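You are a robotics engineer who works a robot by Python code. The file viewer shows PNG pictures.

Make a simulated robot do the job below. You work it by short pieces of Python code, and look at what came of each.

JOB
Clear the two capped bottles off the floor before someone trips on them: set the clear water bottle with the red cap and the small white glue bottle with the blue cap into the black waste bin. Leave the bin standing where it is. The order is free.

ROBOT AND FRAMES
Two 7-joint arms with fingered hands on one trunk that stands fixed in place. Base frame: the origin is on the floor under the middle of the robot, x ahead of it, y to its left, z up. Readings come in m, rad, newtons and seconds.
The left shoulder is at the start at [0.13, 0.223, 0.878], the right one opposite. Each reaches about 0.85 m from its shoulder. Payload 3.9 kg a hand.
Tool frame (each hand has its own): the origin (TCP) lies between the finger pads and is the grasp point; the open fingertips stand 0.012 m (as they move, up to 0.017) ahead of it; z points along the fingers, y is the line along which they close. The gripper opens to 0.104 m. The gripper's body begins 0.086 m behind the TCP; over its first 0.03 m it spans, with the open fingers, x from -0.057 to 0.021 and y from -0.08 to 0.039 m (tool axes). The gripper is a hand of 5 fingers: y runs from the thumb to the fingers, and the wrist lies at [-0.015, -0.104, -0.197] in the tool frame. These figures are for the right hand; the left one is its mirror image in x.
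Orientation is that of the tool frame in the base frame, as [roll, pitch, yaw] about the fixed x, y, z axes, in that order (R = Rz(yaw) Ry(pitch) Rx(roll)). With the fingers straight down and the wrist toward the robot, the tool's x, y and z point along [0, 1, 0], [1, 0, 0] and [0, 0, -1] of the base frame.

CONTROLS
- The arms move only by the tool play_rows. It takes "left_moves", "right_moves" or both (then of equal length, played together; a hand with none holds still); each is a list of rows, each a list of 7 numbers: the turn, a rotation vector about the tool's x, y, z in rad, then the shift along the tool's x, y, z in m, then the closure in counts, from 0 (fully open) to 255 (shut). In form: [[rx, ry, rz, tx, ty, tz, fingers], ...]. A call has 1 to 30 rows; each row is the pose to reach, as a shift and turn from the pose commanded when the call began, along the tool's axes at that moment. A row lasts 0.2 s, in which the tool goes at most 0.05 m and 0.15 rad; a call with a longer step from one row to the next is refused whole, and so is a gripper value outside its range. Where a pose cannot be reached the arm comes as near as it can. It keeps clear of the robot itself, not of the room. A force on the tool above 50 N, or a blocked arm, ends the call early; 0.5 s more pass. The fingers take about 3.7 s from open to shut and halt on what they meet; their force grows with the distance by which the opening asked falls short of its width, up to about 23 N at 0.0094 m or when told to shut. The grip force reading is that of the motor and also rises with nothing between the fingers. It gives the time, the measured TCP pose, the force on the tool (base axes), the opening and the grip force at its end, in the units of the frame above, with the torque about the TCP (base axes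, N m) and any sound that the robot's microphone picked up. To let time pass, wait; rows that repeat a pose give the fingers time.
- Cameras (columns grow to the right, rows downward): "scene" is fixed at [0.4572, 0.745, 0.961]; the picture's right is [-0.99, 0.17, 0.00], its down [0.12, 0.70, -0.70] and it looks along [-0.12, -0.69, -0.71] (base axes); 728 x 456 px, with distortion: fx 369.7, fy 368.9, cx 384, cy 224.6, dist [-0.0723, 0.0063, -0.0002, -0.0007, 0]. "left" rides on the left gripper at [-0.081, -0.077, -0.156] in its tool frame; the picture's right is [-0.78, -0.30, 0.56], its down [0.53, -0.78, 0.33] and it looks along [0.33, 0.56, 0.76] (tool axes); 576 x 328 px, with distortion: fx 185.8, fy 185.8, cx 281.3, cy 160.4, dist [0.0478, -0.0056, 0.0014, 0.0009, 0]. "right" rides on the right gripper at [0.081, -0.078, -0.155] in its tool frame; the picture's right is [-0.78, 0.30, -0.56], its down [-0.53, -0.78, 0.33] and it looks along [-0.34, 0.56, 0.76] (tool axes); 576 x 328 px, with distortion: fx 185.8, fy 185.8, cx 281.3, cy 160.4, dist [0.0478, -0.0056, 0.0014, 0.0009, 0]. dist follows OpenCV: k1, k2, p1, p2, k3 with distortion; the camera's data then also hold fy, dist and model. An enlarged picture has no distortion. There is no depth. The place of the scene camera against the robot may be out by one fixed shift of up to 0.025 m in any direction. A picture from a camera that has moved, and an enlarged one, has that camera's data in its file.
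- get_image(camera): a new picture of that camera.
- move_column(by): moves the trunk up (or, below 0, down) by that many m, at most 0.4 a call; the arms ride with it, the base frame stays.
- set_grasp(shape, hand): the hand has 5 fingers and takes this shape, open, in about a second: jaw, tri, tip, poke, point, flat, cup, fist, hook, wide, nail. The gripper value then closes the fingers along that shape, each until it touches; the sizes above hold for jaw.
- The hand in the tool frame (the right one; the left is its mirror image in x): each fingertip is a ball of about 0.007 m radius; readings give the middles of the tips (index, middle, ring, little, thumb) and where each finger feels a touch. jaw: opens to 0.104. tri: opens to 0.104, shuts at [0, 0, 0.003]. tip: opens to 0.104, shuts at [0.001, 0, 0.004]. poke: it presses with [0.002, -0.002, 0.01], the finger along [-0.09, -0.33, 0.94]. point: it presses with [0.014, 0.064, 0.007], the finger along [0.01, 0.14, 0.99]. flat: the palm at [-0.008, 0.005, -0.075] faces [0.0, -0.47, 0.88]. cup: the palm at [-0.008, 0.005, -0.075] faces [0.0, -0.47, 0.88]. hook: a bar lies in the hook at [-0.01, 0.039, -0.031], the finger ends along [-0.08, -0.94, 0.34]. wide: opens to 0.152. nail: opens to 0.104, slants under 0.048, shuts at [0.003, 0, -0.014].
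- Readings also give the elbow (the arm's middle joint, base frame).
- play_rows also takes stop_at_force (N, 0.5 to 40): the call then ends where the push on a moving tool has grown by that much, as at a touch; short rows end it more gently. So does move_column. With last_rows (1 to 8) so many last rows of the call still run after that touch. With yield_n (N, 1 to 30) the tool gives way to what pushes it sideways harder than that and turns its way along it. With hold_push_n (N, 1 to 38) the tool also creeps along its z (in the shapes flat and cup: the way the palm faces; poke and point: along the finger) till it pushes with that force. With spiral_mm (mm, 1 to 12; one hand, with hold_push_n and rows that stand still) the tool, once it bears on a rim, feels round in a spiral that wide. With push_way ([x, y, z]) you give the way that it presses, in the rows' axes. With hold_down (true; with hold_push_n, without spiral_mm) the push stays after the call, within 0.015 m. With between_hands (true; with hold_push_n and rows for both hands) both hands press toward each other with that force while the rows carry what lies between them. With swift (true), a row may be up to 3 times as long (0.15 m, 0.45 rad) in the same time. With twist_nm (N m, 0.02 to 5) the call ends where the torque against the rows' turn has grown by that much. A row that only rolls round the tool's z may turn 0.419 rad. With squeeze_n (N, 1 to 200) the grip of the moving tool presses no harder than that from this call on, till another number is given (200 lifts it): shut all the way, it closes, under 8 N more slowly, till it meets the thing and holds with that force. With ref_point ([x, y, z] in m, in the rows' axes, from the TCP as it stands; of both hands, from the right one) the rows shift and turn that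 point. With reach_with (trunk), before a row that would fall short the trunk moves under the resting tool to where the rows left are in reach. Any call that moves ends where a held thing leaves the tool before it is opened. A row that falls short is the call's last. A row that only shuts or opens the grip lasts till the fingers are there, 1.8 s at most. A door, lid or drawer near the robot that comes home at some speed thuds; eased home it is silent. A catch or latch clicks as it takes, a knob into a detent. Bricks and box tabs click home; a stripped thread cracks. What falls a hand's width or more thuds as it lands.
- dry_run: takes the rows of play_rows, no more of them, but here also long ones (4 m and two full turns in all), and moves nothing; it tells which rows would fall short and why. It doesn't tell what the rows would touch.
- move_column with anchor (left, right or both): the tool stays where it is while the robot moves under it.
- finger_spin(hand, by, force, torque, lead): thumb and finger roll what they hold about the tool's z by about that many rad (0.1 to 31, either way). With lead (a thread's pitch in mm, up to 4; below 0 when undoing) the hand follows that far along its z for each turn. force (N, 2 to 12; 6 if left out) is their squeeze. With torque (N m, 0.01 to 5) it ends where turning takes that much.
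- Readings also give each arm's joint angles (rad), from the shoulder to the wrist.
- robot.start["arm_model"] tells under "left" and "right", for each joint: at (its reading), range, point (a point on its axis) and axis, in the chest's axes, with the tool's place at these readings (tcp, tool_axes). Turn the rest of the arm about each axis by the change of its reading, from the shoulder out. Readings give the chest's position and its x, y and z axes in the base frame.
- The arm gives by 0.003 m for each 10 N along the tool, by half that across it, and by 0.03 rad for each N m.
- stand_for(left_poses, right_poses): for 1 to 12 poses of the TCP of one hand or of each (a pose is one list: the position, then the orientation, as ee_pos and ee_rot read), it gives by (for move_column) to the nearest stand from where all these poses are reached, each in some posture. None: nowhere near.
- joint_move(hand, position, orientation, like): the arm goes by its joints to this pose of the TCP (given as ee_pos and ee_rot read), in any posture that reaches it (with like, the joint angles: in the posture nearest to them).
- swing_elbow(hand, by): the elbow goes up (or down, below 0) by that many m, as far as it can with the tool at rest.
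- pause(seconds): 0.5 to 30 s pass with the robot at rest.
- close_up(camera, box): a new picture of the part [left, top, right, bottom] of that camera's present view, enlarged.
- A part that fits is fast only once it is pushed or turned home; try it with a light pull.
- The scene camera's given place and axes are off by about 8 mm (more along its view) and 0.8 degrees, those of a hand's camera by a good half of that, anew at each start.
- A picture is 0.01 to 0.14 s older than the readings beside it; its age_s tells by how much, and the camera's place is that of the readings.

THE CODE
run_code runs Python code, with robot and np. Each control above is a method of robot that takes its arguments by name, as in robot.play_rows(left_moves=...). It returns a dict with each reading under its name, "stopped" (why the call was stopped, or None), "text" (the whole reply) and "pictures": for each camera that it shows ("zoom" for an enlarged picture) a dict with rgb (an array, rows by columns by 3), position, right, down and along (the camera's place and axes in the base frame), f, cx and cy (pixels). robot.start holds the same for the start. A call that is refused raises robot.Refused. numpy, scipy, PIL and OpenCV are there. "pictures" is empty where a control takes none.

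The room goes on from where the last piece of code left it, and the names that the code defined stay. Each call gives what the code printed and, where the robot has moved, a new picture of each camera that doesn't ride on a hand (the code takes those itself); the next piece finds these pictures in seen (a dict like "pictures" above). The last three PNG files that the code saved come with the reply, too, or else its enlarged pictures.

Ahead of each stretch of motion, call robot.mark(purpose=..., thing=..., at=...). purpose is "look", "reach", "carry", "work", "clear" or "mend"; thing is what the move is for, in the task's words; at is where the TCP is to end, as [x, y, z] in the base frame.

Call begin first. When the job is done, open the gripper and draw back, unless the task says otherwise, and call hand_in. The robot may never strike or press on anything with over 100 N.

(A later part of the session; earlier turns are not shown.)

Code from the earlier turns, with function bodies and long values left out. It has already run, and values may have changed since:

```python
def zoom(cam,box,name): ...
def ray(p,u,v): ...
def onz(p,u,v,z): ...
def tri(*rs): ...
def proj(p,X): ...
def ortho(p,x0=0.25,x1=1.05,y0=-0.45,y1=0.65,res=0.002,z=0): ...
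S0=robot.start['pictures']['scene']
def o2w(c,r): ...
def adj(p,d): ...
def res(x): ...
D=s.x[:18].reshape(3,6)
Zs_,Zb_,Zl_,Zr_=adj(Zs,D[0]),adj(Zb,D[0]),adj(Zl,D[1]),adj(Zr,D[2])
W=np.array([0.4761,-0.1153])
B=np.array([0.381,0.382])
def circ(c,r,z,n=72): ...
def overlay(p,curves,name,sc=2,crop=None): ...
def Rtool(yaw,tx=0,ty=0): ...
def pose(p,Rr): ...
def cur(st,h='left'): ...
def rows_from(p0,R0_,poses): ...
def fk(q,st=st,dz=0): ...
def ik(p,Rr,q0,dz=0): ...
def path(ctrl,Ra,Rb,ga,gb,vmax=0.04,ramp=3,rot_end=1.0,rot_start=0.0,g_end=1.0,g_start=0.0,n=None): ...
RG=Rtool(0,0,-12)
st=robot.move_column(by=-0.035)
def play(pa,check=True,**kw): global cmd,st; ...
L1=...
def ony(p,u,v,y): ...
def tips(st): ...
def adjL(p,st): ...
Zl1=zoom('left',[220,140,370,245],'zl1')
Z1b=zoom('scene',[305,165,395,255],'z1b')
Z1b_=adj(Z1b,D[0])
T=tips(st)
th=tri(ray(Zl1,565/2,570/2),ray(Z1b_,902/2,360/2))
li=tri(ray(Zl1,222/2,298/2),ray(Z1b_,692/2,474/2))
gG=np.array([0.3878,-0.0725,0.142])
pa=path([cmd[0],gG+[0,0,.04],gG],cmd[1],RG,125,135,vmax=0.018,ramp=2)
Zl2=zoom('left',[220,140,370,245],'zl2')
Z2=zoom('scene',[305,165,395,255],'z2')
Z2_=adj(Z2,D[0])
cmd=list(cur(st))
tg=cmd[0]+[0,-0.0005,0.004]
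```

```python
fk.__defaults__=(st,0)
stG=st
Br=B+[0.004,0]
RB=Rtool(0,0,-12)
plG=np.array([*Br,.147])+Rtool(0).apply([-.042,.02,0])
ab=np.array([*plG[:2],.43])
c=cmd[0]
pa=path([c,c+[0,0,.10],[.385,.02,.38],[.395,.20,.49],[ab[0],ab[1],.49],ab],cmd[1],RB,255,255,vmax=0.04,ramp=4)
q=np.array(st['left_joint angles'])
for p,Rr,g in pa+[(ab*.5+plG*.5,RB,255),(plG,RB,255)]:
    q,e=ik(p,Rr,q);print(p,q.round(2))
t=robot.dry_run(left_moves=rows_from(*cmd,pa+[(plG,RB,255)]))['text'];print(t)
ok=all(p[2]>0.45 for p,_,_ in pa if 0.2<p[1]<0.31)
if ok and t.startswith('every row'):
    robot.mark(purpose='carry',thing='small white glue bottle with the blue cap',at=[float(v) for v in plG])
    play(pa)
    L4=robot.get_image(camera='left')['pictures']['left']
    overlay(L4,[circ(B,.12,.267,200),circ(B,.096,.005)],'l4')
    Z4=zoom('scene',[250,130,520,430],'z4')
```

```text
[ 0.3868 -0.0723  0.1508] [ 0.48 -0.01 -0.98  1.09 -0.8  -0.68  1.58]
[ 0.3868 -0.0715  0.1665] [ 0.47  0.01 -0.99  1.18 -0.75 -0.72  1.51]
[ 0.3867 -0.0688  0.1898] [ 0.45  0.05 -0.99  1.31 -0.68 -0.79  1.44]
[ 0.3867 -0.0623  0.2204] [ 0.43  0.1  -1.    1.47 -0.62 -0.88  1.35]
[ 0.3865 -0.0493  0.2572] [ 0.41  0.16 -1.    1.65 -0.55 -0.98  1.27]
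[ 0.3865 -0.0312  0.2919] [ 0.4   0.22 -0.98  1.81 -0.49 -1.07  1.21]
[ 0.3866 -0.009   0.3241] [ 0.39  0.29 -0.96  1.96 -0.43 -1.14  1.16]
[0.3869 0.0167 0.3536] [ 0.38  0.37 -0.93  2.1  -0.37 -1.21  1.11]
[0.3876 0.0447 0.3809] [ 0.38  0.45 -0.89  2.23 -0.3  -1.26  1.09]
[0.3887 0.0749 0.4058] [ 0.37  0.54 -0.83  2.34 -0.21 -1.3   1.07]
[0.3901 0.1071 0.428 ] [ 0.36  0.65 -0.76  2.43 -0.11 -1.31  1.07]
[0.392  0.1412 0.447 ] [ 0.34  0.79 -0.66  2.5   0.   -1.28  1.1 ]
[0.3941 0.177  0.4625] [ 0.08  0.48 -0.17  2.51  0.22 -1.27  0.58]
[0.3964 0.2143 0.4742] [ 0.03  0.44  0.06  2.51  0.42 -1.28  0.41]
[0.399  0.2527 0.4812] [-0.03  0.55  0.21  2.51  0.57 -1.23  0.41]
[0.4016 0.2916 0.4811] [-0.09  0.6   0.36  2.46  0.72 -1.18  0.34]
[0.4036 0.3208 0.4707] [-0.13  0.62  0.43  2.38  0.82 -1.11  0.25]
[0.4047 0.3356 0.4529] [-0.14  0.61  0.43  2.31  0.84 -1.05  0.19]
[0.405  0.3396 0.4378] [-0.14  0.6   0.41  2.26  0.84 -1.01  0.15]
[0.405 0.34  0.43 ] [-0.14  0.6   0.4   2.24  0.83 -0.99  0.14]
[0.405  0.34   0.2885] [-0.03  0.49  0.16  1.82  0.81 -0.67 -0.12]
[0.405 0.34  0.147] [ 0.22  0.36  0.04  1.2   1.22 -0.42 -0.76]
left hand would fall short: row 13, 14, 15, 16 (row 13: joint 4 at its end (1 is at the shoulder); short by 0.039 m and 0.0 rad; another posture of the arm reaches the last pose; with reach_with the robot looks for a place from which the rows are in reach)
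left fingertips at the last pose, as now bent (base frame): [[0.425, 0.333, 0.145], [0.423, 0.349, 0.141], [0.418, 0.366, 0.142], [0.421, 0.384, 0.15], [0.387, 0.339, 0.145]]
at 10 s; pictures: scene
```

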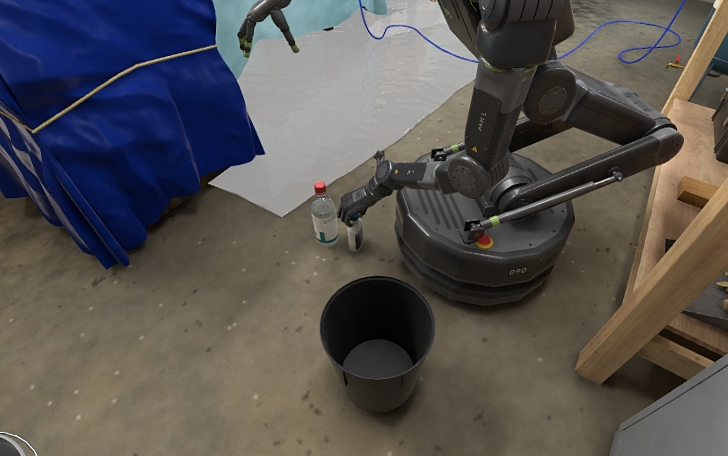

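```python
for yaw in(-45,-30,-15,0,15):
    q,e=ik(np.array([.383,.422,.545]),Rtool(yaw),np.array([-0.1,.6,.3,2.3,.8,-1.2,.2]));print(yaw,q.round(2),round(e,4))
ab=np.array([*plG[:2],.41])
pa=path([c,c+[0,0,.09],[.41,.02,.36],[.47,.19,.47],[ab[0],ab[1],.475],ab],cmd[1],RB,255,255,vmax=0.04,ramp=4)
q=np.array(st['left_joint angles'])
for p,Rr,g in pa:
    q,e=ik(p,Rr,q);print(p,q.round(2))
t=robot.dry_run(left_moves=rows_from(*cmd,pa+[(plG,RB,255)]))['text'];print(t)
ok=all(p[2]>0.44 for p,_,_ in pa if 0.2<p[1]<0.31)
if ok and t.startswith('every row'):
    robot.mark(purpose='carry',thing='small white glue bottle with the blue cap',at=[float(v) for v in plG])
    play(pa)
    L4=robot.get_image(camera='left')['pictures']['left']
    overlay(L4,[circ(B,.12,.267,200),circ(B,.096,.005)],'l4')
    Z4=zoom('scene',[250,130,520,430],'z4')
```

```text
-45 [-0.02  0.76  0.85  2.13  1.52 -1.55 -0.79] 0.0
-30 [-0.1   0.72  0.89  2.22  1.4  -1.43 -0.55] 0.0
-15 [-0.17  0.69  0.9   2.32  1.23 -1.34 -0.26] 0.0
0 [-0.18  0.66  0.87  2.41  1.02 -1.33  0.05] 0.0
15 [-0.13  0.62  0.8   2.48  0.79 -1.43  0.34] 0.0
[ 0.3868 -0.0723  0.1508] [ 0.48 -0.01 -0.98  1.09 -0.8  -0.68  1.58]
[ 0.3871 -0.0713  0.1663] [ 0.47  0.01 -0.99  1.18 -0.74 -0.72  1.51]
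[ 0.3879 -0.0681  0.1894] [ 0.45  0.05 -0.99  1.31 -0.68 -0.79  1.44]
[ 0.3899 -0.0603  0.2194] [ 0.44  0.1  -0.99  1.46 -0.61 -0.87  1.35]
[ 0.3939 -0.0453  0.2551] [ 0.43  0.17 -0.99  1.64 -0.53 -0.97  1.27]
[ 0.3994 -0.0254  0.288 ] [ 0.43  0.23 -0.97  1.79 -0.45 -1.05  1.2 ]
[ 0.4061 -0.0018  0.3181] [ 0.43  0.3  -0.95  1.93 -0.38 -1.12  1.15]
[0.4139 0.0244 0.3458] [ 0.44  0.38 -0.91  2.05 -0.29 -1.18  1.11]
[0.4226 0.0524 0.3713] [ 0.46  0.46 -0.86  2.15 -0.2  -1.22  1.08]
[0.4313 0.0822 0.3947] [ 0.48  0.54 -0.8   2.23 -0.1  -1.25  1.05]
[0.4388 0.1141 0.4156] [ 0.49  0.64 -0.72  2.3   0.02 -1.25  1.04]
[0.4437 0.1482 0.4336] [ 0.48  0.76 -0.64  2.35  0.14 -1.23  1.05]
[0.4447 0.1843 0.4481] [ 0.44  0.91 -0.54  2.39  0.25 -1.16  1.06]
[0.4408 0.2214 0.4588] [ 0.35  1.07 -0.44  2.41  0.34 -1.04  1.1 ]
[0.4325 0.2589 0.4646] [ 0.17  1.28 -0.3   2.4   0.37 -0.86  1.2 ]
[0.4214 0.2961 0.4628] [-0.27  1.27  0.14  2.37  0.46 -0.72  1.08]
[0.4119 0.3229 0.451 ] [-0.46  1.23  0.31  2.31  0.52 -0.62  0.97]
[0.4066 0.3361 0.4328] [-0.48  1.21  0.29  2.25  0.51 -0.55  0.94]
[0.4052 0.3396 0.4178] [-0.43  1.2   0.22  2.21  0.49 -0.51  0.93]
[0.405 0.34  0.41 ] [-0.39  1.19  0.17  2.19  0.47 -0.51  0.93]
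every row is in reach
left fingertips at the last pose, as now bent (base frame): [[0.425, 0.333, 0.145], [0.423, 0.349, 0.141], [0.418, 0.366, 0.142], [0.421, 0.384, 0.15], [0.387, 0.339, 0.145]]
time_s: 15.0
left_ee_pos: [0.4074, 0.341, 0.4098]
left_ee_rot: [-3.138, 0.215, 1.572]
left_force: [0.9, 0.4, -2.9]
left_moment: [0.03, 0.04, -0.01]
left_gripper_width: 0.0208
left_finger_force: 16.4
left_shape: jaw
left_fingertips: [[-0.0059, 0.019, 0.0045], [0.0115, 0.017, 0.0041], [0.0268, 0.0119, -0.0001], [0.0424, 0.0148, -0.012], [0.0, -0.0183, 0.0018]]
left_touch: [[-0.0048, 0.0146, 0.0035], [0.0077, 0.0131, 0.0051], -, -, [0.0, -0.013, 0.0025]]
left_joint angles: [-0.478, 1.292, 0.199, 2.199, 0.347, -0.461, 1.133]
left_elbow: [0.0898, 0.5395, 0.7662]
left joints allow a turn about the tool's z of: [0.349, -1.571]
trunk travel left (down, up): [-0.002, 0.39]
chest position: [0.1206, 0.0005, 0.8461]
chest axes: [[0.8603, -0.0004, -0.5099], [0.0, 1.0, -0.0009], [0.5099, 0.0008, 0.8603]]
err [ 0.0024  0.001  -0.0002] [-0.0056  0.0035  0.0004]
z4 {'position': array([0.4572, 0.745 , 0.961 ]), 'right': array([-0.9857,  0.1686,  0.    ]), 'down': array([ 0.1203,  0.7034, -0.7006]), 'along': array([-0.1181, -0.6906, -0.7136]), 'f': 542.0, 'cx': 362.1, 'cy': 140.9, 'age_s': 0.041} (453, 728, 3)
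at 15 s; pictures: scene, l4.png, z4.png
```

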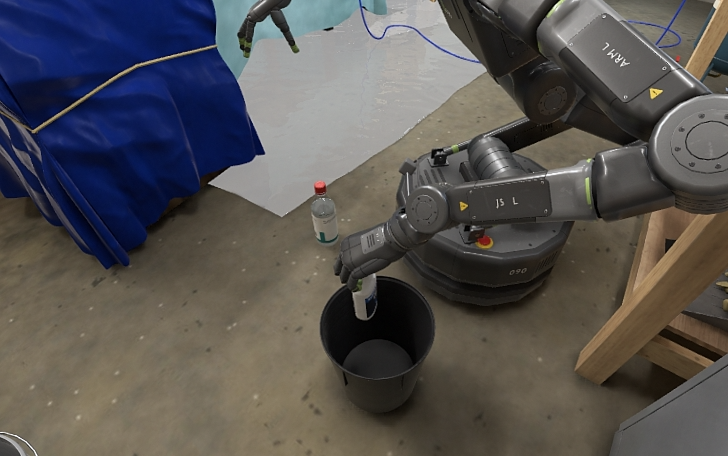

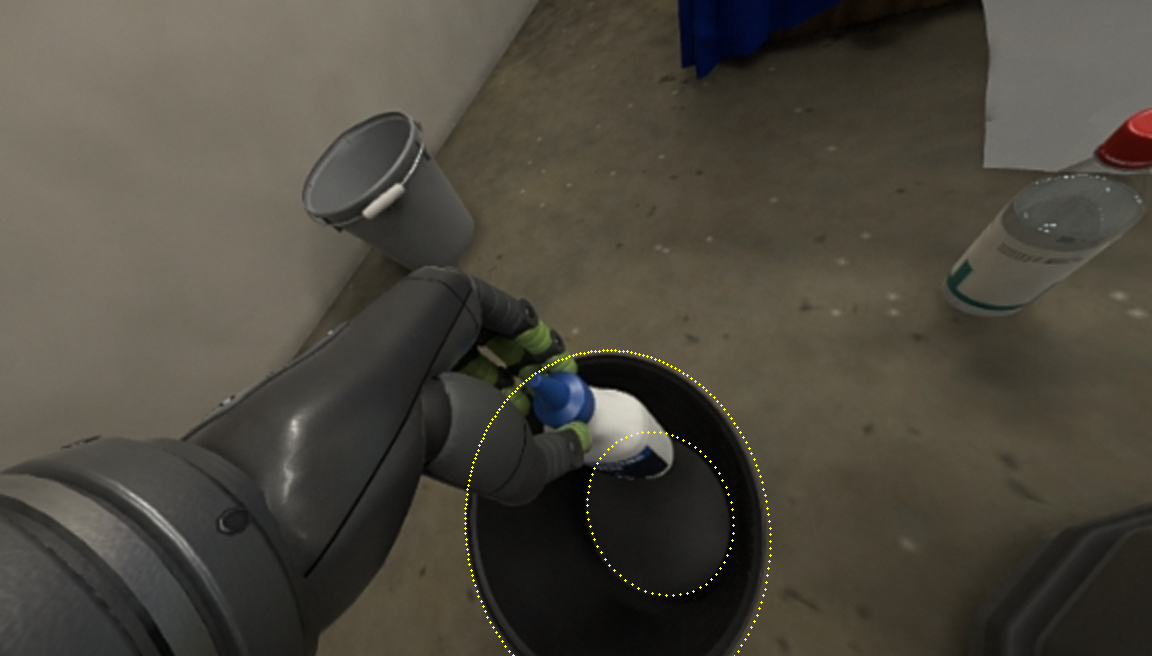

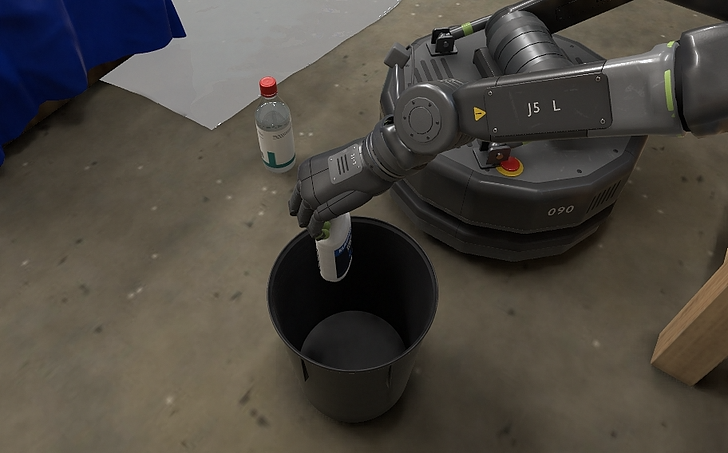

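```python
S0_=adj(S0,D[0])
print('leg foot',onz(S0_,575,370,0),onz(S0_,601,385,0),onz(S0_,580,353,0))
f=onz(S0_,575,370,0)
overlay(S0_,[np.array([[f[0],f[1],z] for z in np.arange(0,1,.02)]),np.array([[0,.5,z] for z in np.arange(0.5,.9,.01)]),np.array([[0.03,.55,z] for z in np.arange(0.5,.9,.01)])],'o1')
q=np.array(st['left_joint angles'])
for z in np.linspace(.41,.147,14):
    q,e=ik(np.array([*plG[:2],z]),RB,q);print(round(z,3),q.round(2),fk(q)[2][3])
print(robot.dry_run(left_moves=rows_from(*cmd,[(plG,RB,255)])).keys())
```

```text
leg foot [-0.14    0.4715  0.    ] [-0.189   0.5234  0.    ] [-0.1788  0.4297  0.    ]
0.41 [-0.44  1.29  0.16  2.19  0.33 -0.46  1.14] [0.0881 0.5375 0.7629]
0.39 [-0.3   1.24  0.01  2.14  0.32 -0.45  1.1 ] [0.086  0.5326 0.7441]
0.37 [-0.2   1.2  -0.1   2.08  0.31 -0.44  1.06] [0.0835 0.5264 0.7257]
0.349 [-0.12  1.15 -0.18  2.02  0.3  -0.42  1.02] [0.0818 0.5196 0.7084]
0.329 [-0.06  1.1  -0.25  1.96  0.29 -0.39  0.99] [0.0811 0.5124 0.6923]
0.309 [-0.01  1.06 -0.31  1.89  0.28 -0.36  0.96] [0.0814 0.505  0.6773]
0.289 [ 0.04  1.02 -0.36  1.82  0.28 -0.33  0.93] [0.0827 0.4972 0.6631]
0.268 [ 0.09  0.98 -0.41  1.75  0.27 -0.3   0.9 ] [0.085  0.4892 0.6497]
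0.248 [ 0.13  0.94 -0.45  1.67  0.27 -0.26  0.88] [0.0884 0.481  0.6369]
0.228 [ 0.18  0.9  -0.49  1.59  0.26 -0.22  0.86] [0.0928 0.4725 0.6246]
0.208 [ 0.22  0.86 -0.53  1.5   0.26 -0.18  0.84] [0.0984 0.4637 0.6128]
0.187 [ 0.26  0.82 -0.57  1.41  0.26 -0.13  0.83] [0.1051 0.4544 0.6014]
0.167 [ 0.31  0.78 -0.62  1.31  0.25 -0.08  0.82] [0.1133 0.4445 0.5903]
0.147 [ 0.36  0.74 -0.66  1.2   0.25 -0.02  0.81] [0.1229 0.4337 0.5794]
dict_keys(['stopped', 'text', 'every row is in reach', 'left fingertips at the last pose, as now bent (base frame)', 'pictures'])
at 15 s; pictures: scene, o1.png
```

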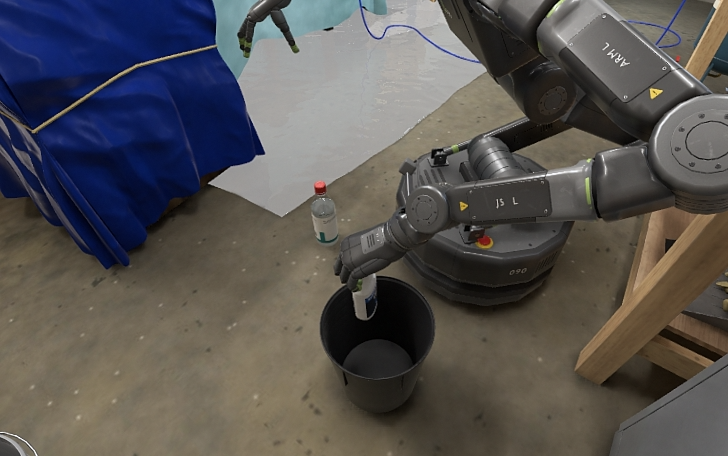

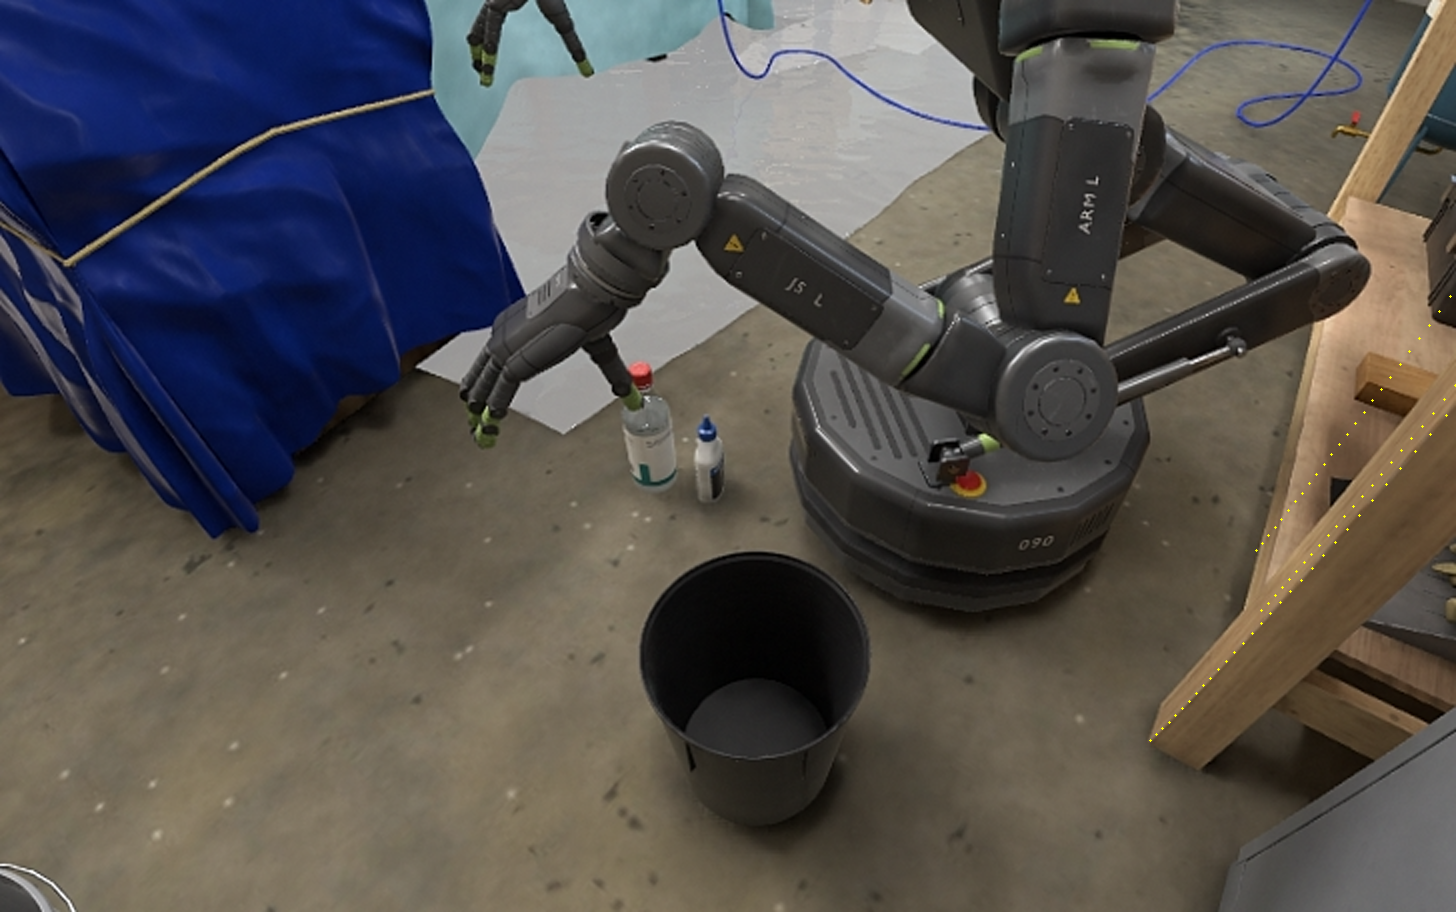

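```python
robot.mark(purpose='carry',thing='small white glue bottle with the blue cap',at=[float(v) for v in plG])
xy=plG[:2]-[0.001,0]
play(path([cmd[0],[*xy,.178]],cmd[1],RB,255,255,vmax=0.032,ramp=2))
if not st['stopped'] and np.linalg.norm(st['left_force'][:2])<3 and st['left_force'][2]<0:
    play([(np.array([*xy,z]),RB,255) for z in [.173,.168,.163,.159,.156,.153,.150,.147,.144,.141]],stop_at_force=3)
L5=robot.get_image(camera='left')['pictures']['left']
overlay(L5,[],'l5')
Z5=zoom('scene',[290,240,490,425],'z5')
```

```text
time_s: 17.4
left_ee_pos: [0.406, 0.3407, 0.1804]
left_ee_rot: [-3.138, 0.215, 1.572]
left_force: [-0.2, 0.3, -2.2]
left_moment: [0.0, 0.02, -0.01]
left_gripper_width: 0.0209
left_finger_force: 16.1
left_shape: jaw
left_fingertips: [[-0.0059, 0.019, 0.0045], [0.0103, 0.0175, 0.0032], [0.0268, 0.0119, -0.0001], [0.0424, 0.0148, -0.012], [0.0, -0.019, 0.0031]]
left_touch: [[-0.0054, 0.0138, 0.0039], [0.0087, 0.0135, 0.0035], -, -, [0.0002, -0.014, 0.0029]]
left_joint angles: [0.272, 0.817, -0.586, 1.391, 0.234, -0.113, 0.857]
left_elbow: [0.1058, 0.4542, 0.5976]
left joints allow a turn about the tool's z of: [5.061, -3.84]
trunk travel left (down, up): [-0.002, 0.39]
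chest position: [0.1199, 0.0011, 0.8466]
chest axes: [[0.8596, -0.0003, -0.511], [0.0, 1.0, -0.0006], [0.511, 0.0005, 0.8596]]
err [0.002  0.0007 0.0024] [-0.0056  0.0035  0.0004]
time_s: 19.9
left_ee_pos: [0.4049, 0.3387, 0.1483]
left_ee_rot: [-3.137, 0.212, 1.572]
left_force: [-0.7, -0.2, -1.0]
left_moment: [-0.04, -0.01, -0.02]
left_gripper_width: 0.0209
left_finger_force: 16.0
left_shape: jaw
left_fingertips: [[-0.0059, 0.019, 0.0045], [0.0103, 0.0175, 0.0032], [0.0268, 0.0119, -0.0001], [0.0424, 0.0148, -0.012], [0.0, -0.019, 0.0031]]
left_touch: [[-0.0055, 0.0141, 0.0038], [0.0082, 0.0129, 0.0038], -, -, [-0.0003, -0.014, 0.003]]
left_joint angles: [0.34, 0.745, -0.642, 1.234, 0.229, -0.037, 0.834]
left_elbow: [0.1208, 0.4345, 0.5794]
left joints allow a turn about the tool's z of: [1.571, -3.491]
trunk travel left (down, up): [-0.001, 0.39]
chest position: [0.1199, 0.0009, 0.8466]
chest axes: [[0.8595, -0.0002, -0.5111], [0.0, 1.0, -0.0004], [0.5111, 0.0003, 0.8595]]
stopped in row 10 (left hand): the force on the tool changed by as much as was asked; the commanded pose now lies on the row's line, as far along as the tool got
err [ 0.0009 -0.0013  0.0073] [-0.0026  0.0045  0.0002]
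z5 {'position': array([0.4572, 0.745 , 0.961 ]), 'right': array([-0.9857,  0.1686,  0.    ]), 'down': array([ 0.1203,  0.7034, -0.7006]), 'along': array([-0.1181, -0.6906, -0.7136]), 'f': 876.0, 'cx': 348.8, 'cy': -36.6, 'age_s': 0.038} (453, 728, 3)
at 20 s; pictures: scene, l5.png, z5.png
```

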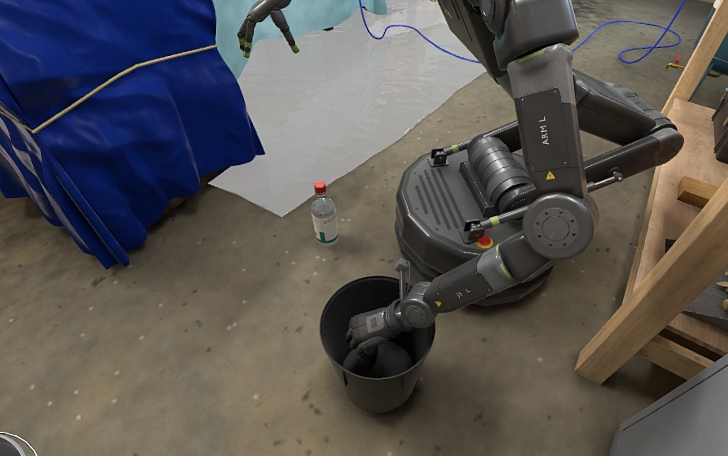

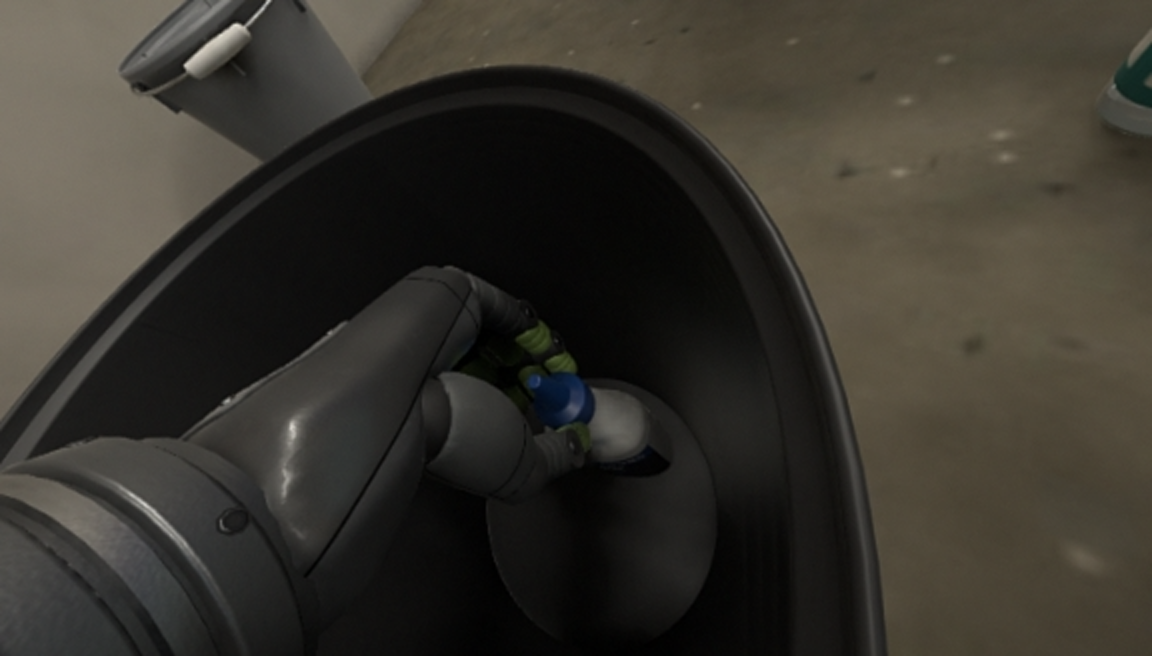

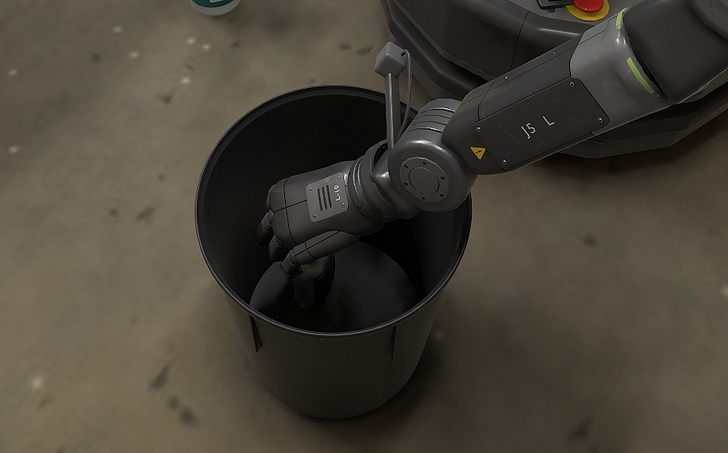

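```python
RW=Rtool(-30)
gW=np.array([0.480,-0.1175,0.234])-RW.apply([0.0015,0,0])
preW=gW+[0,0.004,0.055]
c=cmd[0]
pa=path([c,c+[0,0,.10],c+[0,0,.20],c+[0.005,-0.03,.25],[.46,.05,.38],preW+[0,0.01,.06],preW],cmd[1],RW,135,110,vmax=0.04,ramp=4,rot_start=0.33,rot_end=0.92,g_start=0.45,g_end=0.8)
for p,_,g in pa:print(p,round(g))
t=robot.dry_run(left_moves=rows_from(*cmd,pa+[(gW,RW,110)]))['text'];print(t)
if t.startswith('every row'):
    robot.mark(purpose='clear',thing='small white glue bottle with the blue cap',at=[float(v) for v in c])
    play([(cmd[0],cmd[1],135)])
    Zl6=zoom('left',[220,140,390,280],'zl6')
```

```text
[0.4049 0.3387 0.1561] 135
[0.4049 0.3387 0.1717] 135
[0.4049 0.3387 0.1952] 135
[0.4049 0.3386 0.2264] 135
[0.405  0.3381 0.2654] 135
[0.4053 0.3365 0.3044] 135
[0.4061 0.3316 0.3431] 135
[0.4097 0.3116 0.3752] 135
[0.4166 0.2751 0.3864] 135
[0.4239 0.2369 0.3888] 135
[0.4311 0.1985 0.3883] 131
[0.4382 0.1602 0.3862] 128
[0.4451 0.1219 0.383 ] 125
[0.4517 0.0836 0.3789] 122
[0.4579 0.0454 0.3741] 118
[0.4638 0.0072 0.3681] 115
[ 0.4692 -0.0305  0.3596] 112
[ 0.474  -0.0668  0.3463] 110
[ 0.4772 -0.0926  0.3292] 110
[ 0.4787 -0.1072  0.311 ] 110
[ 0.4792 -0.1131  0.2966] 110
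[ 0.4793 -0.1148  0.289 ] 110
every row is in reach
left fingertips at the last pose, as now bent (base frame): [[0.492, -0.133, 0.23], [0.498, -0.117, 0.231], [0.502, -0.101, 0.234], [0.513, -0.089, 0.246], [0.462, -0.109, 0.231]]
time_s: 21.3
left_ee_pos: [0.4052, 0.3389, 0.148]
left_ee_rot: [-3.139, 0.212, 1.572]
left_force: [0.9, -0.2, 0.2]
left_mean force: [-0.34, -0.32, -0.06]
left_moment: [0.0, -0.01, 0.0]
left_gripper_width: 0.0487
left_finger_force: 0.0
left_shape: jaw
left_fingertips: [[-0.0064, 0.031, 0.0041], [0.0109, 0.0313, 0.0044], [0.0272, 0.0323, -0.0002], [0.0432, 0.034, -0.0122], [0.0002, -0.0334, 0.0029]]
left_joint angles: [0.342, 0.744, -0.644, 1.23, 0.229, -0.035, 0.834]
left_elbow: [0.1224, 0.436, 0.5807]
left joints allow a turn about the tool's z of: [1.571, -3.491]
trunk travel left (down, up): [-0.001, 0.39]
chest position: [0.1198, 0.0009, 0.8466]
chest axes: [[0.8596, -0.0002, -0.5109], [0.0, 1.0, -0.0003], [0.5109, 0.0003, 0.8596]]
err [ 0.0003  0.0002 -0.0003] [ 0.     -0.002   0.0004]
zl6 {'position': array([0.327 , 0.2904, 0.3157]), 'right': array([-0.2969, -0.8767, -0.3783]), 'down': array([-0.7778,  0.4519, -0.4368]), 'along': array([ 0.5539,  0.1646, -0.8161]), 'f': 441.4, 'cx': 233.5, 'cy': 48.2, 'age_s': 0.043} (326, 576, 3)
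at 21 s; pictures: scene, zl6.png
```

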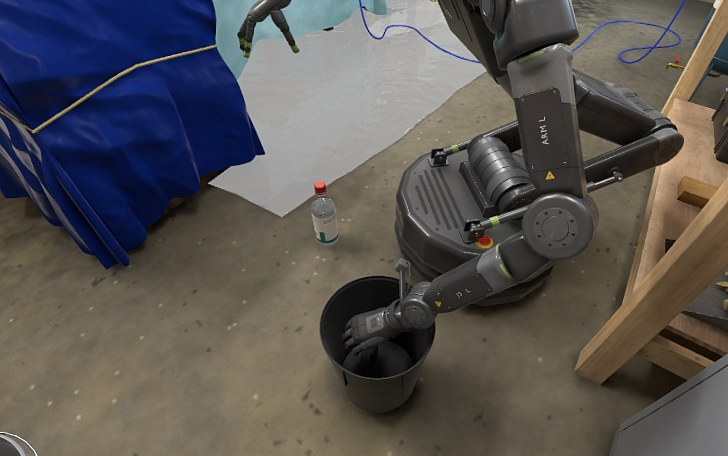

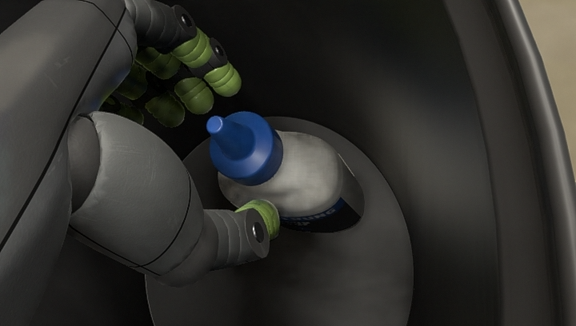

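```python
Gin=onz(Zl6,214,124,.177);print('glue in bin',Gin)
pa=path([c,c+[0,0,.09],c+[0,0,.17],c+[0.005,-0.03,.215],[.46,.05,.35],preW+[0,0.01,.045],preW],cmd[1],RW,135,110,vmax=0.04,ramp=4,rot_start=0.33,rot_end=0.92,g_start=0.45,g_end=0.8)
assert all(p[2]>0.31 for p,_,_ in pa if 0.15<p[1]<0.325)
robot.mark(purpose='reach',thing='clear water bottle with the red cap',at=[float(v) for v in gW])
play(pa)
Zl7=zoom('left',[220,140,370,255],'zl7')
Z7=zoom('scene',[285,135,375,225],'z7')
cw=[circ(W,.017,.243),circ(W,.017,.221),tips(st)]
overlay(Zl7,cw,'o1');overlay(adj(Z7,D[0]),cw,'o2')
Zb7=zoom('scene',[290,260,470,425],'zb7')
```

```text
glue in bin [0.3958 0.335  0.177 ]
time_s: 25.9
left_ee_pos: [0.4804, -0.1153, 0.2893]
left_ee_rot: [3.14, -0.004, 1.042]
left_force: [0.8, -0.2, 0.3]
left_moment: [0.02, 0.01, -0.01]
left_gripper_width: 0.0567
left_finger_force: 0.1
left_shape: jaw
left_fingertips: [[-0.0056, 0.0356, 0.0037], [0.0114, 0.0361, 0.0027], [0.0273, 0.0367, -0.0002], [0.0433, 0.039, -0.0122], [-0.0003, -0.0371, 0.0029]]
left_joint angles: [0.747, -0.002, -1.026, 1.452, -0.166, -1.004, 0.588]
left_elbow: [0.2285, 0.2044, 0.5136]
left joints allow a turn about the tool's z of: [2.269, -0.524]
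trunk travel left (down, up): [-0.001, 0.39]
chest position: [0.1202, -0.0011, 0.8479]
chest axes: [[0.8596, 0.0008, -0.511], [0.0, 1.0, 0.0016], [0.511, -0.0014, 0.8596]]
err [ 0.0011 -0.0005  0.0003] [ 0.0027 -0.0034 -0.0052]
zl7 {'position': array([ 0.3694, -0.147 ,  0.4425]), 'right': array([-0.6442, -0.5183, -0.5625]), 'down': array([-0.3994,  0.8551, -0.3305]), 'along': array([ 0.6523,  0.0117, -0.7578]), 'f': 533.4, 'cx': 249.7, 'cy': 58.5, 'age_s': 0.033} (326, 576, 3)
z7 {'position': array([0.4572, 0.745 , 0.961 ]), 'right': array([-0.9857,  0.1686,  0.    ]), 'down': array([ 0.1203,  0.7034, -0.7006]), 'along': array([-0.1181, -0.6906, -0.7136]), 'f': 1843.1, 'cx': 635.1, 'cy': 451.4, 'age_s': 0.034} (453, 728, 3)
zb7 {'position': array([0.4572, 0.745 , 0.961 ]), 'right': array([-0.9857,  0.1686,  0.    ]), 'down': array([ 0.1203,  0.7034, -0.7006]), 'along': array([-0.1181, -0.6906, -0.7136]), 'f': 981.4, 'cx': 374.6, 'cy': -94.3, 'age_s': 0.034} (453, 728, 3)
at 26 s; pictures: scene, o1.png, o2.png, zb7.png
```

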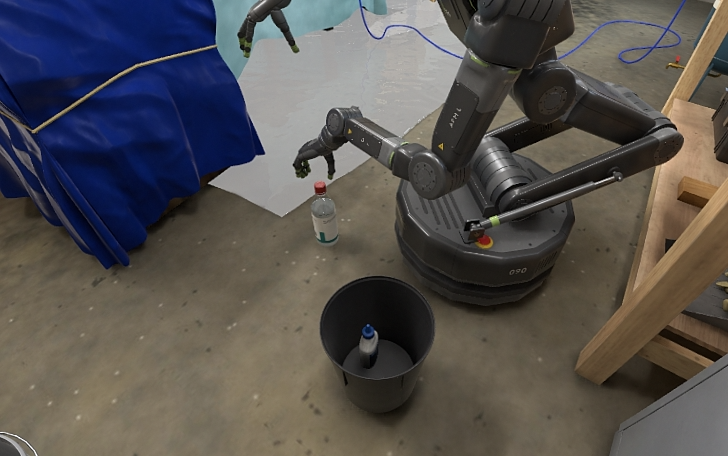

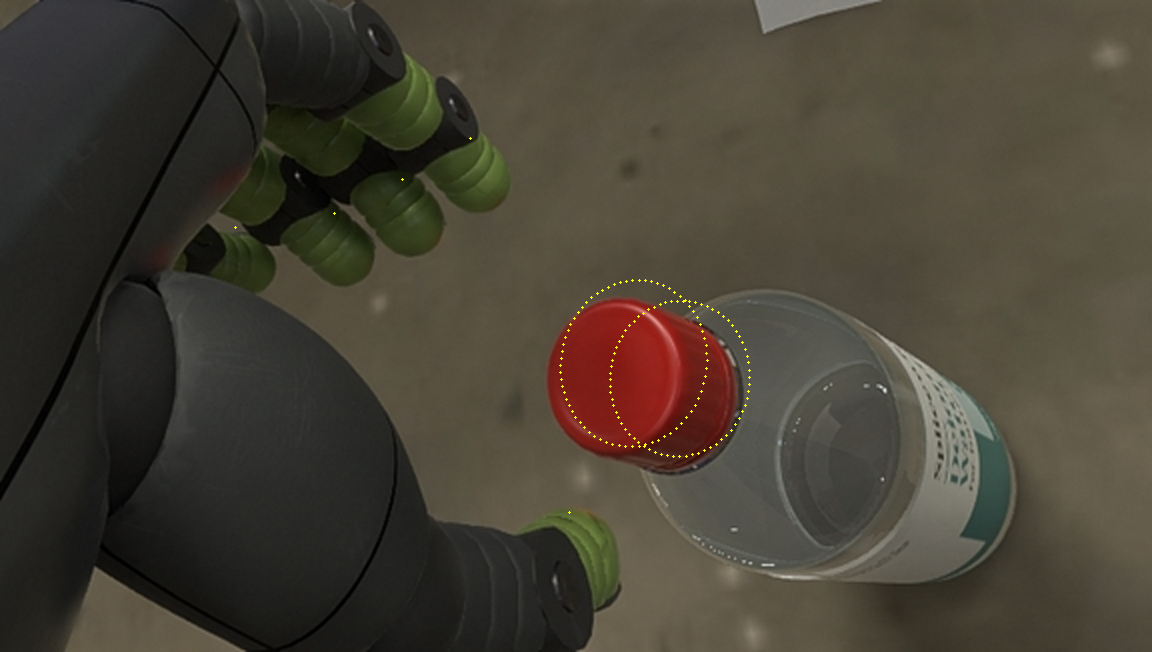

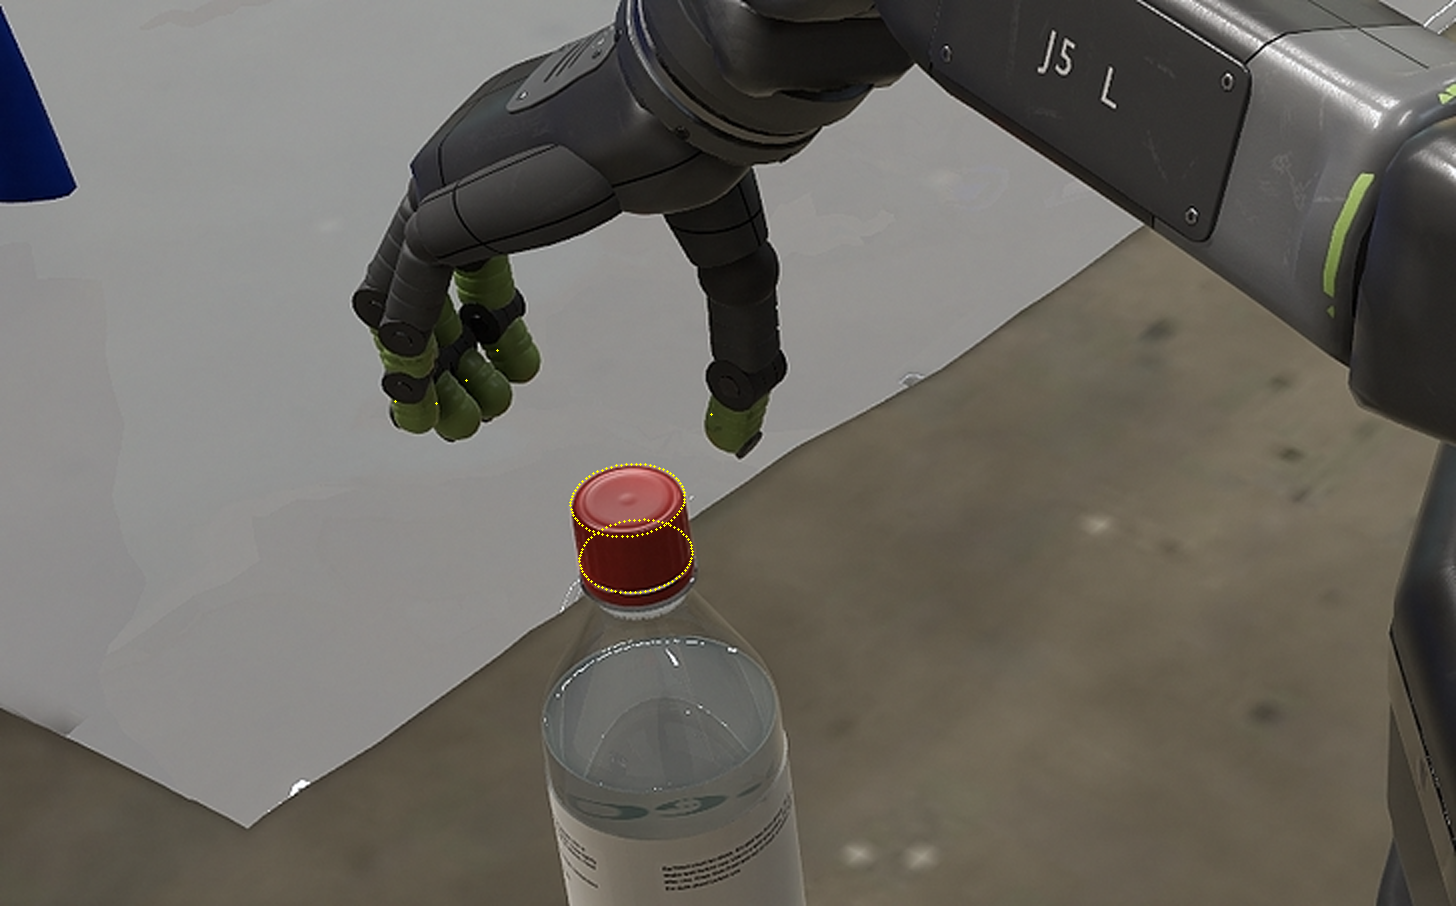

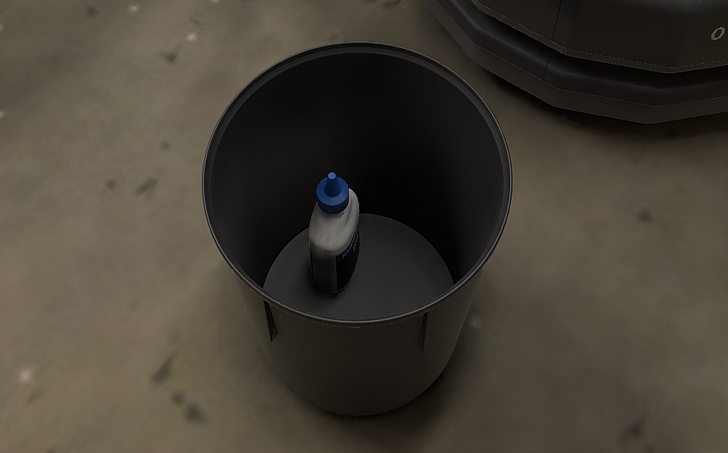

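```python
Z7_=adj(Z7,D[0]);T=tips(st);off=[]
for i,(a,b) in enumerate([((479,180),(519,361)),((412,224),(490,397)),((343,254),(457,419)),((248,266),(414,413)),((580,548),(731,430))]):
    x,e=tri(ray(Zl7,a[0]/2,a[1]/2),ray(Z7_,b[0]/2,b[1]/2));off.append(x-T[i]);print(i,x-T[i],e[0])
cap,e=tri(ray(Zl7,611/2,377/2),ray(Z7_,627/2,498/2));print(cap,e,'in readings',cap-np.mean([off[0],off[1],off[4],off[4]],0))
print('glue in bin by scene',onz(Zb_,331.5,175.5,.177))
```

```text
0 [-0.0066  0.0058 -0.0008] 0.0003537341121228221
1 [-0.0065  0.0063 -0.0024] 0.0001502035401918357
2 [-0.0058  0.0059 -0.0022] 0.0002860410626949406
3 [-0.0057  0.0045 -0.0025] 0.000818100963827281
4 [-0.0045  0.0041 -0.0029] 0.0009741249797941883
[ 0.4758 -0.1109  0.247 ] [np.float64(9.862145853196773e-05), np.float64(9.862145853197791e-05)] in readings [ 0.4813 -0.116   0.2492]
glue in bin by scene [0.3969 0.3365 0.177 ]
at 26 s; pictures: none, as the robot has not moved
```

```python
gW=np.array([0.481,-0.1163,0.2365])-RW.apply([0.001,0,0])
robot.mark(purpose='reach',thing='clear water bottle with the red cap',at=[float(v) for v in gW])
tg=gW-[0.0007,-0.0003,0]
pa=path([cmd[0],tg+[0,0,.03],tg],cmd[1],RW,110,122,vmax=0.016,ramp=2)+[(tg,RW,140),(tg,RW,255)]
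play(pa,squeeze_n=200)
Zl8=zoom('left',[220,140,390,270],'zl8')
Z8=zoom('scene',[275,145,385,255],'z8')
```

```text
time_s: 29.8
left_ee_pos: [0.4796, -0.1156, 0.2369]
left_ee_rot: [3.136, -0.005, 1.044]
left_force: [1.3, 0.7, 0.8]
left_mean force: [0.39, -0.27, -0.04]
left_moment: [-0.02, -0.04, 0.01]
left_gripper_width: 0.0255
left_finger_force: 22.3
left_shape: jaw
left_fingertips: [[-0.0065, 0.0218, 0.0036], [0.0109, 0.0197, 0.0042], [0.0267, 0.0143, -0.0002], [0.0427, 0.0179, -0.012], [-0.0009, -0.0203, 0.0022]]
left_touch: [[-0.007, 0.0185, 0.0041], [0.0082, 0.0179, 0.0044], -, -, [-0.0018, -0.0152, 0.0019]]
left_joint angles: [0.768, -0.021, -1.072, 1.248, -0.208, -0.834, 0.684]
left_elbow: [0.2368, 0.2009, 0.5118]
left joints allow a turn about the tool's z of: [1.745, -0.524]
trunk travel left (down, up): [-0.001, 0.39]
chest position: [0.1206, -0.0011, 0.8474]
chest axes: [[0.859, 0.0008, -0.512], [0.0, 1.0, 0.0016], [0.512, -0.0014, 0.859]]
err [-0.0002  0.0013  0.0004] [ 0.0015 -0.0073 -0.0032]
zl8 {'position': array([ 0.3691, -0.1479,  0.39  ]), 'right': array([-0.6421, -0.5216, -0.5618]), 'down': array([-0.4003,  0.8531, -0.3347]), 'along': array([ 0.6539,  0.01  , -0.7565]), 'f': 474.0, 'cx': 229.4, 'cy': 51.8, 'age_s': 0.033} (326, 576, 3)
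z8 {'position': array([0.4572, 0.745 , 0.961 ]), 'right': array([-0.9857,  0.1686,  0.    ]), 'down': array([ 0.1203,  0.7034, -0.7006]), 'along': array([-0.1181, -0.6906, -0.7136]), 'f': 1507.2, 'cx': 585.9, 'cy': 328.1, 'age_s': 0.034} (453, 728, 3)
at 30 s; pictures: scene, zl8.png, z8.png
```

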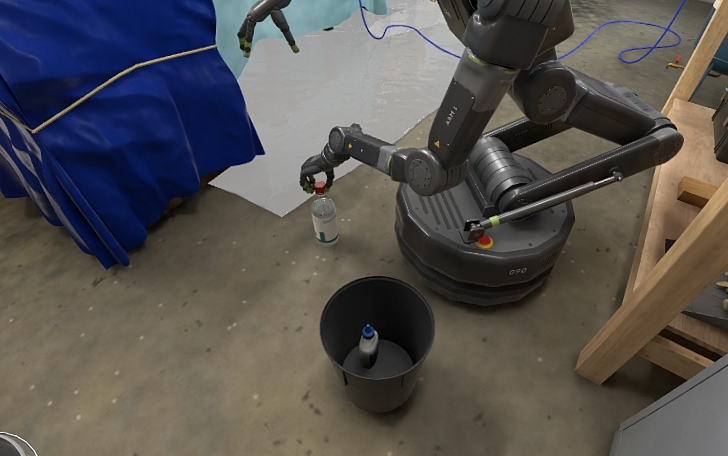

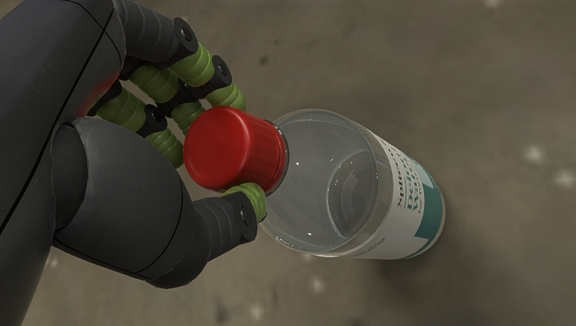

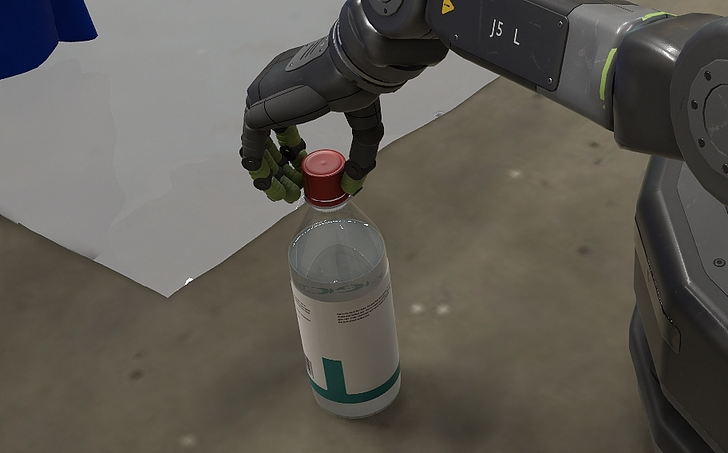

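```python
plW=np.array([.3745,.421,.242]);abW=np.array([*plW[:2],.505])
c=cmd[0].copy();c1=c+[0,0,.035]
pl=[(c+[0,0,z],RW,255) for z in(.004,.012,.023,.035)]
pa=path([c1,c1+[0,0,.08],[.50,-.02,.47],[.53,.16,.56],[.45,.33,.55],[abW[0],abW[1],.55],abW],RW,RW,255,255,vmax=0.034,ramp=5)
for p,_,g in pa:print(p,np.linalg.norm(p[:2]-Br).round(3))
t=robot.dry_run(left_moves=rows_from(*cmd,pl[-1:]+pa+[(plW,RW,255)]))['text'];print(t)
ok=all(p[2]>0.535 for p,_,_ in pa if 0.06<np.linalg.norm(p[:2]-Br)<0.18)
if ok and t.startswith('every row'):
    robot.mark(purpose='carry',thing='clear water bottle with the red cap',at=[float(v) for v in plW])
    play(pl)
    Zl9=zoom('left',[220,140,390,270],'zl9')
    def redc(p):
        a=p['rgb'].astype(int);m=(a[...,0]>60)&(a[...,0]>2.2*a[...,1]);v,u=np.nonzero(m);return np.array([u.mean(),v.mean()])
    sh=redc(Zl9)-redc(Zl8);print('cap shift px',sh)
    if not st['stopped'] and np.linalg.norm(sh)<5 and st['left_force'][2]<-3:
        play(pa)
        L10=robot.get_image(camera='left')['pictures']['left'];overlay(L10,[],'l10')
        Z10=zoom('scene',[250,150,520,430],'z10')
```

```text
[ 0.4798 -0.1168  0.2771] 0.508
[ 0.48   -0.1161  0.2883] 0.507
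[ 0.4804 -0.114   0.3049] 0.505
[ 0.4815 -0.1088  0.3266] 0.5
[ 0.4835 -0.0989  0.3527] 0.491
[ 0.4868 -0.0826  0.3818] 0.476
[ 0.4907 -0.0626  0.4085] 0.457
[ 0.4951 -0.0397  0.4327] 0.436
[ 0.4998 -0.0149  0.4548] 0.413
[0.5046 0.0114 0.4751] 0.389
[0.5089 0.0391 0.4935] 0.365
[0.5125 0.0682 0.5099] 0.339
[0.5145 0.0986 0.524 ] 0.312
[0.5143 0.1301 0.5356] 0.283
[0.5111 0.1623 0.5442] 0.253
[0.5041 0.1947 0.5497] 0.222
[0.494  0.2266 0.5525] 0.19
[0.4811 0.2576 0.5533] 0.157
[0.4661 0.2876 0.5529] 0.124
[0.4493 0.3166 0.5519] 0.092
[0.4311 0.3449 0.551 ] 0.059
[0.4119 0.3723 0.5488] 0.029
[0.3955 0.3943 0.5437] 0.016
[0.3832 0.4102 0.5342] 0.028
[0.3766 0.4185 0.5213] 0.037
[0.3747 0.4207 0.5106] 0.04
[0.3745 0.421  0.505 ] 0.04
every row is in reach
left fingertips at the last pose, as now bent (base frame): [[0.39, 0.405, 0.237], [0.397, 0.421, 0.237], [0.401, 0.438, 0.241], [0.41, 0.45, 0.253], [0.357, 0.432, 0.239]]
time_s: 31.2
left_ee_pos: [0.4774, -0.1139, 0.2722]
left_ee_rot: [3.14, -0.006, 1.045]
left_force: [0.1, 0.7, -6.6]
left_moment: [0.04, 0.03, -0.01]
left_gripper_width: 0.0245
left_finger_force: 22.9
left_shape: jaw
left_fingertips: [[-0.0059, 0.0218, 0.0042], [0.0111, 0.0206, 0.0039], [0.0267, 0.0143, -0.0002], [0.0427, 0.0179, -0.012], [-0.0009, -0.0203, 0.0022]]
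left_touch: [[-0.0046, 0.0179, 0.0039], [0.0092, 0.0173, 0.0037], -, -, [-0.0001, -0.0152, 0.0017]]
left_joint angles: [0.763, 0.005, -1.061, 1.396, -0.173, -0.955, 0.639]
left_elbow: [0.2357, 0.2082, 0.5111]
left joints allow a turn about the tool's z of: [2.094, -0.524]
trunk travel left (down, up): [-0.001, 0.39]
chest position: [0.1214, -0.0006, 0.8457]
chest axes: [[0.8586, 0.0009, -0.5126], [0.0, 1.0, 0.0017], [0.5126, -0.0015, 0.8586]]
err [-0.0024  0.003   0.0007] [ 0.0044 -0.0044 -0.0022]
zl9 {'position': array([ 0.3686, -0.1468,  0.4245]), 'right': array([-0.6455, -0.5188, -0.5606]), 'down': array([-0.3998,  0.8549, -0.3307]), 'along': array([ 0.6508,  0.0106, -0.7592]), 'f': 474.0, 'cx': 229.4, 'cy': 51.8, 'age_s': 0.026} (326, 576, 3)
cap shift px [0.5733 0.8369]
time_s: 37.2
left_ee_pos: [0.3725, 0.4225, 0.5036]
left_ee_rot: [-3.14, 0.005, 1.042]
left_force: [0.1, 0.2, -6.5]
left_moment: [0.0, -0.02, -0.01]
left_gripper_width: 0.0241
left_finger_force: 23.4
left_shape: jaw
left_fingertips: [[-0.0053, 0.022, 0.0035], [0.0123, 0.0205, 0.0037], [0.0267, 0.0143, -0.0002], [0.0424, 0.0156, -0.0121], [-0.0009, -0.0203, 0.0022]]
left_touch: [[-0.0045, 0.0181, 0.0043], [0.0092, 0.0161, 0.0043], -, -, [0.0001, -0.015, 0.0023]]
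left_joint angles: [-0.187, 0.67, 0.838, 2.197, 1.368, -1.318, -0.637]
left_elbow: [-0.0004, 0.4336, 0.6318]
left joints allow a turn about the tool's z of: [3.142, -1.047]
trunk travel left (down, up): [-0.001, 0.39]
chest position: [0.1193, 0.0014, 0.8471]
chest axes: [[0.8596, -0.0006, -0.511], [0.0, 1.0, -0.0011], [0.511, 0.001, 0.8596]]
err [-0.002   0.0015 -0.0014] [-0.0035  0.0039 -0.0052]
z10 {'position': array([0.4572, 0.745 , 0.961 ]), 'right': array([-0.9857,  0.1686,  0.    ]), 'down': array([ 0.1203,  0.7034, -0.7006]), 'along': array([-0.1181, -0.6906, -0.7136]), 'f': 580.4, 'cx': 362.0, 'cy': 118.8, 'age_s': 0.046} (453, 728, 3)
at 38 s; pictures: scene, zl9.png, l10.png, z10.png
```

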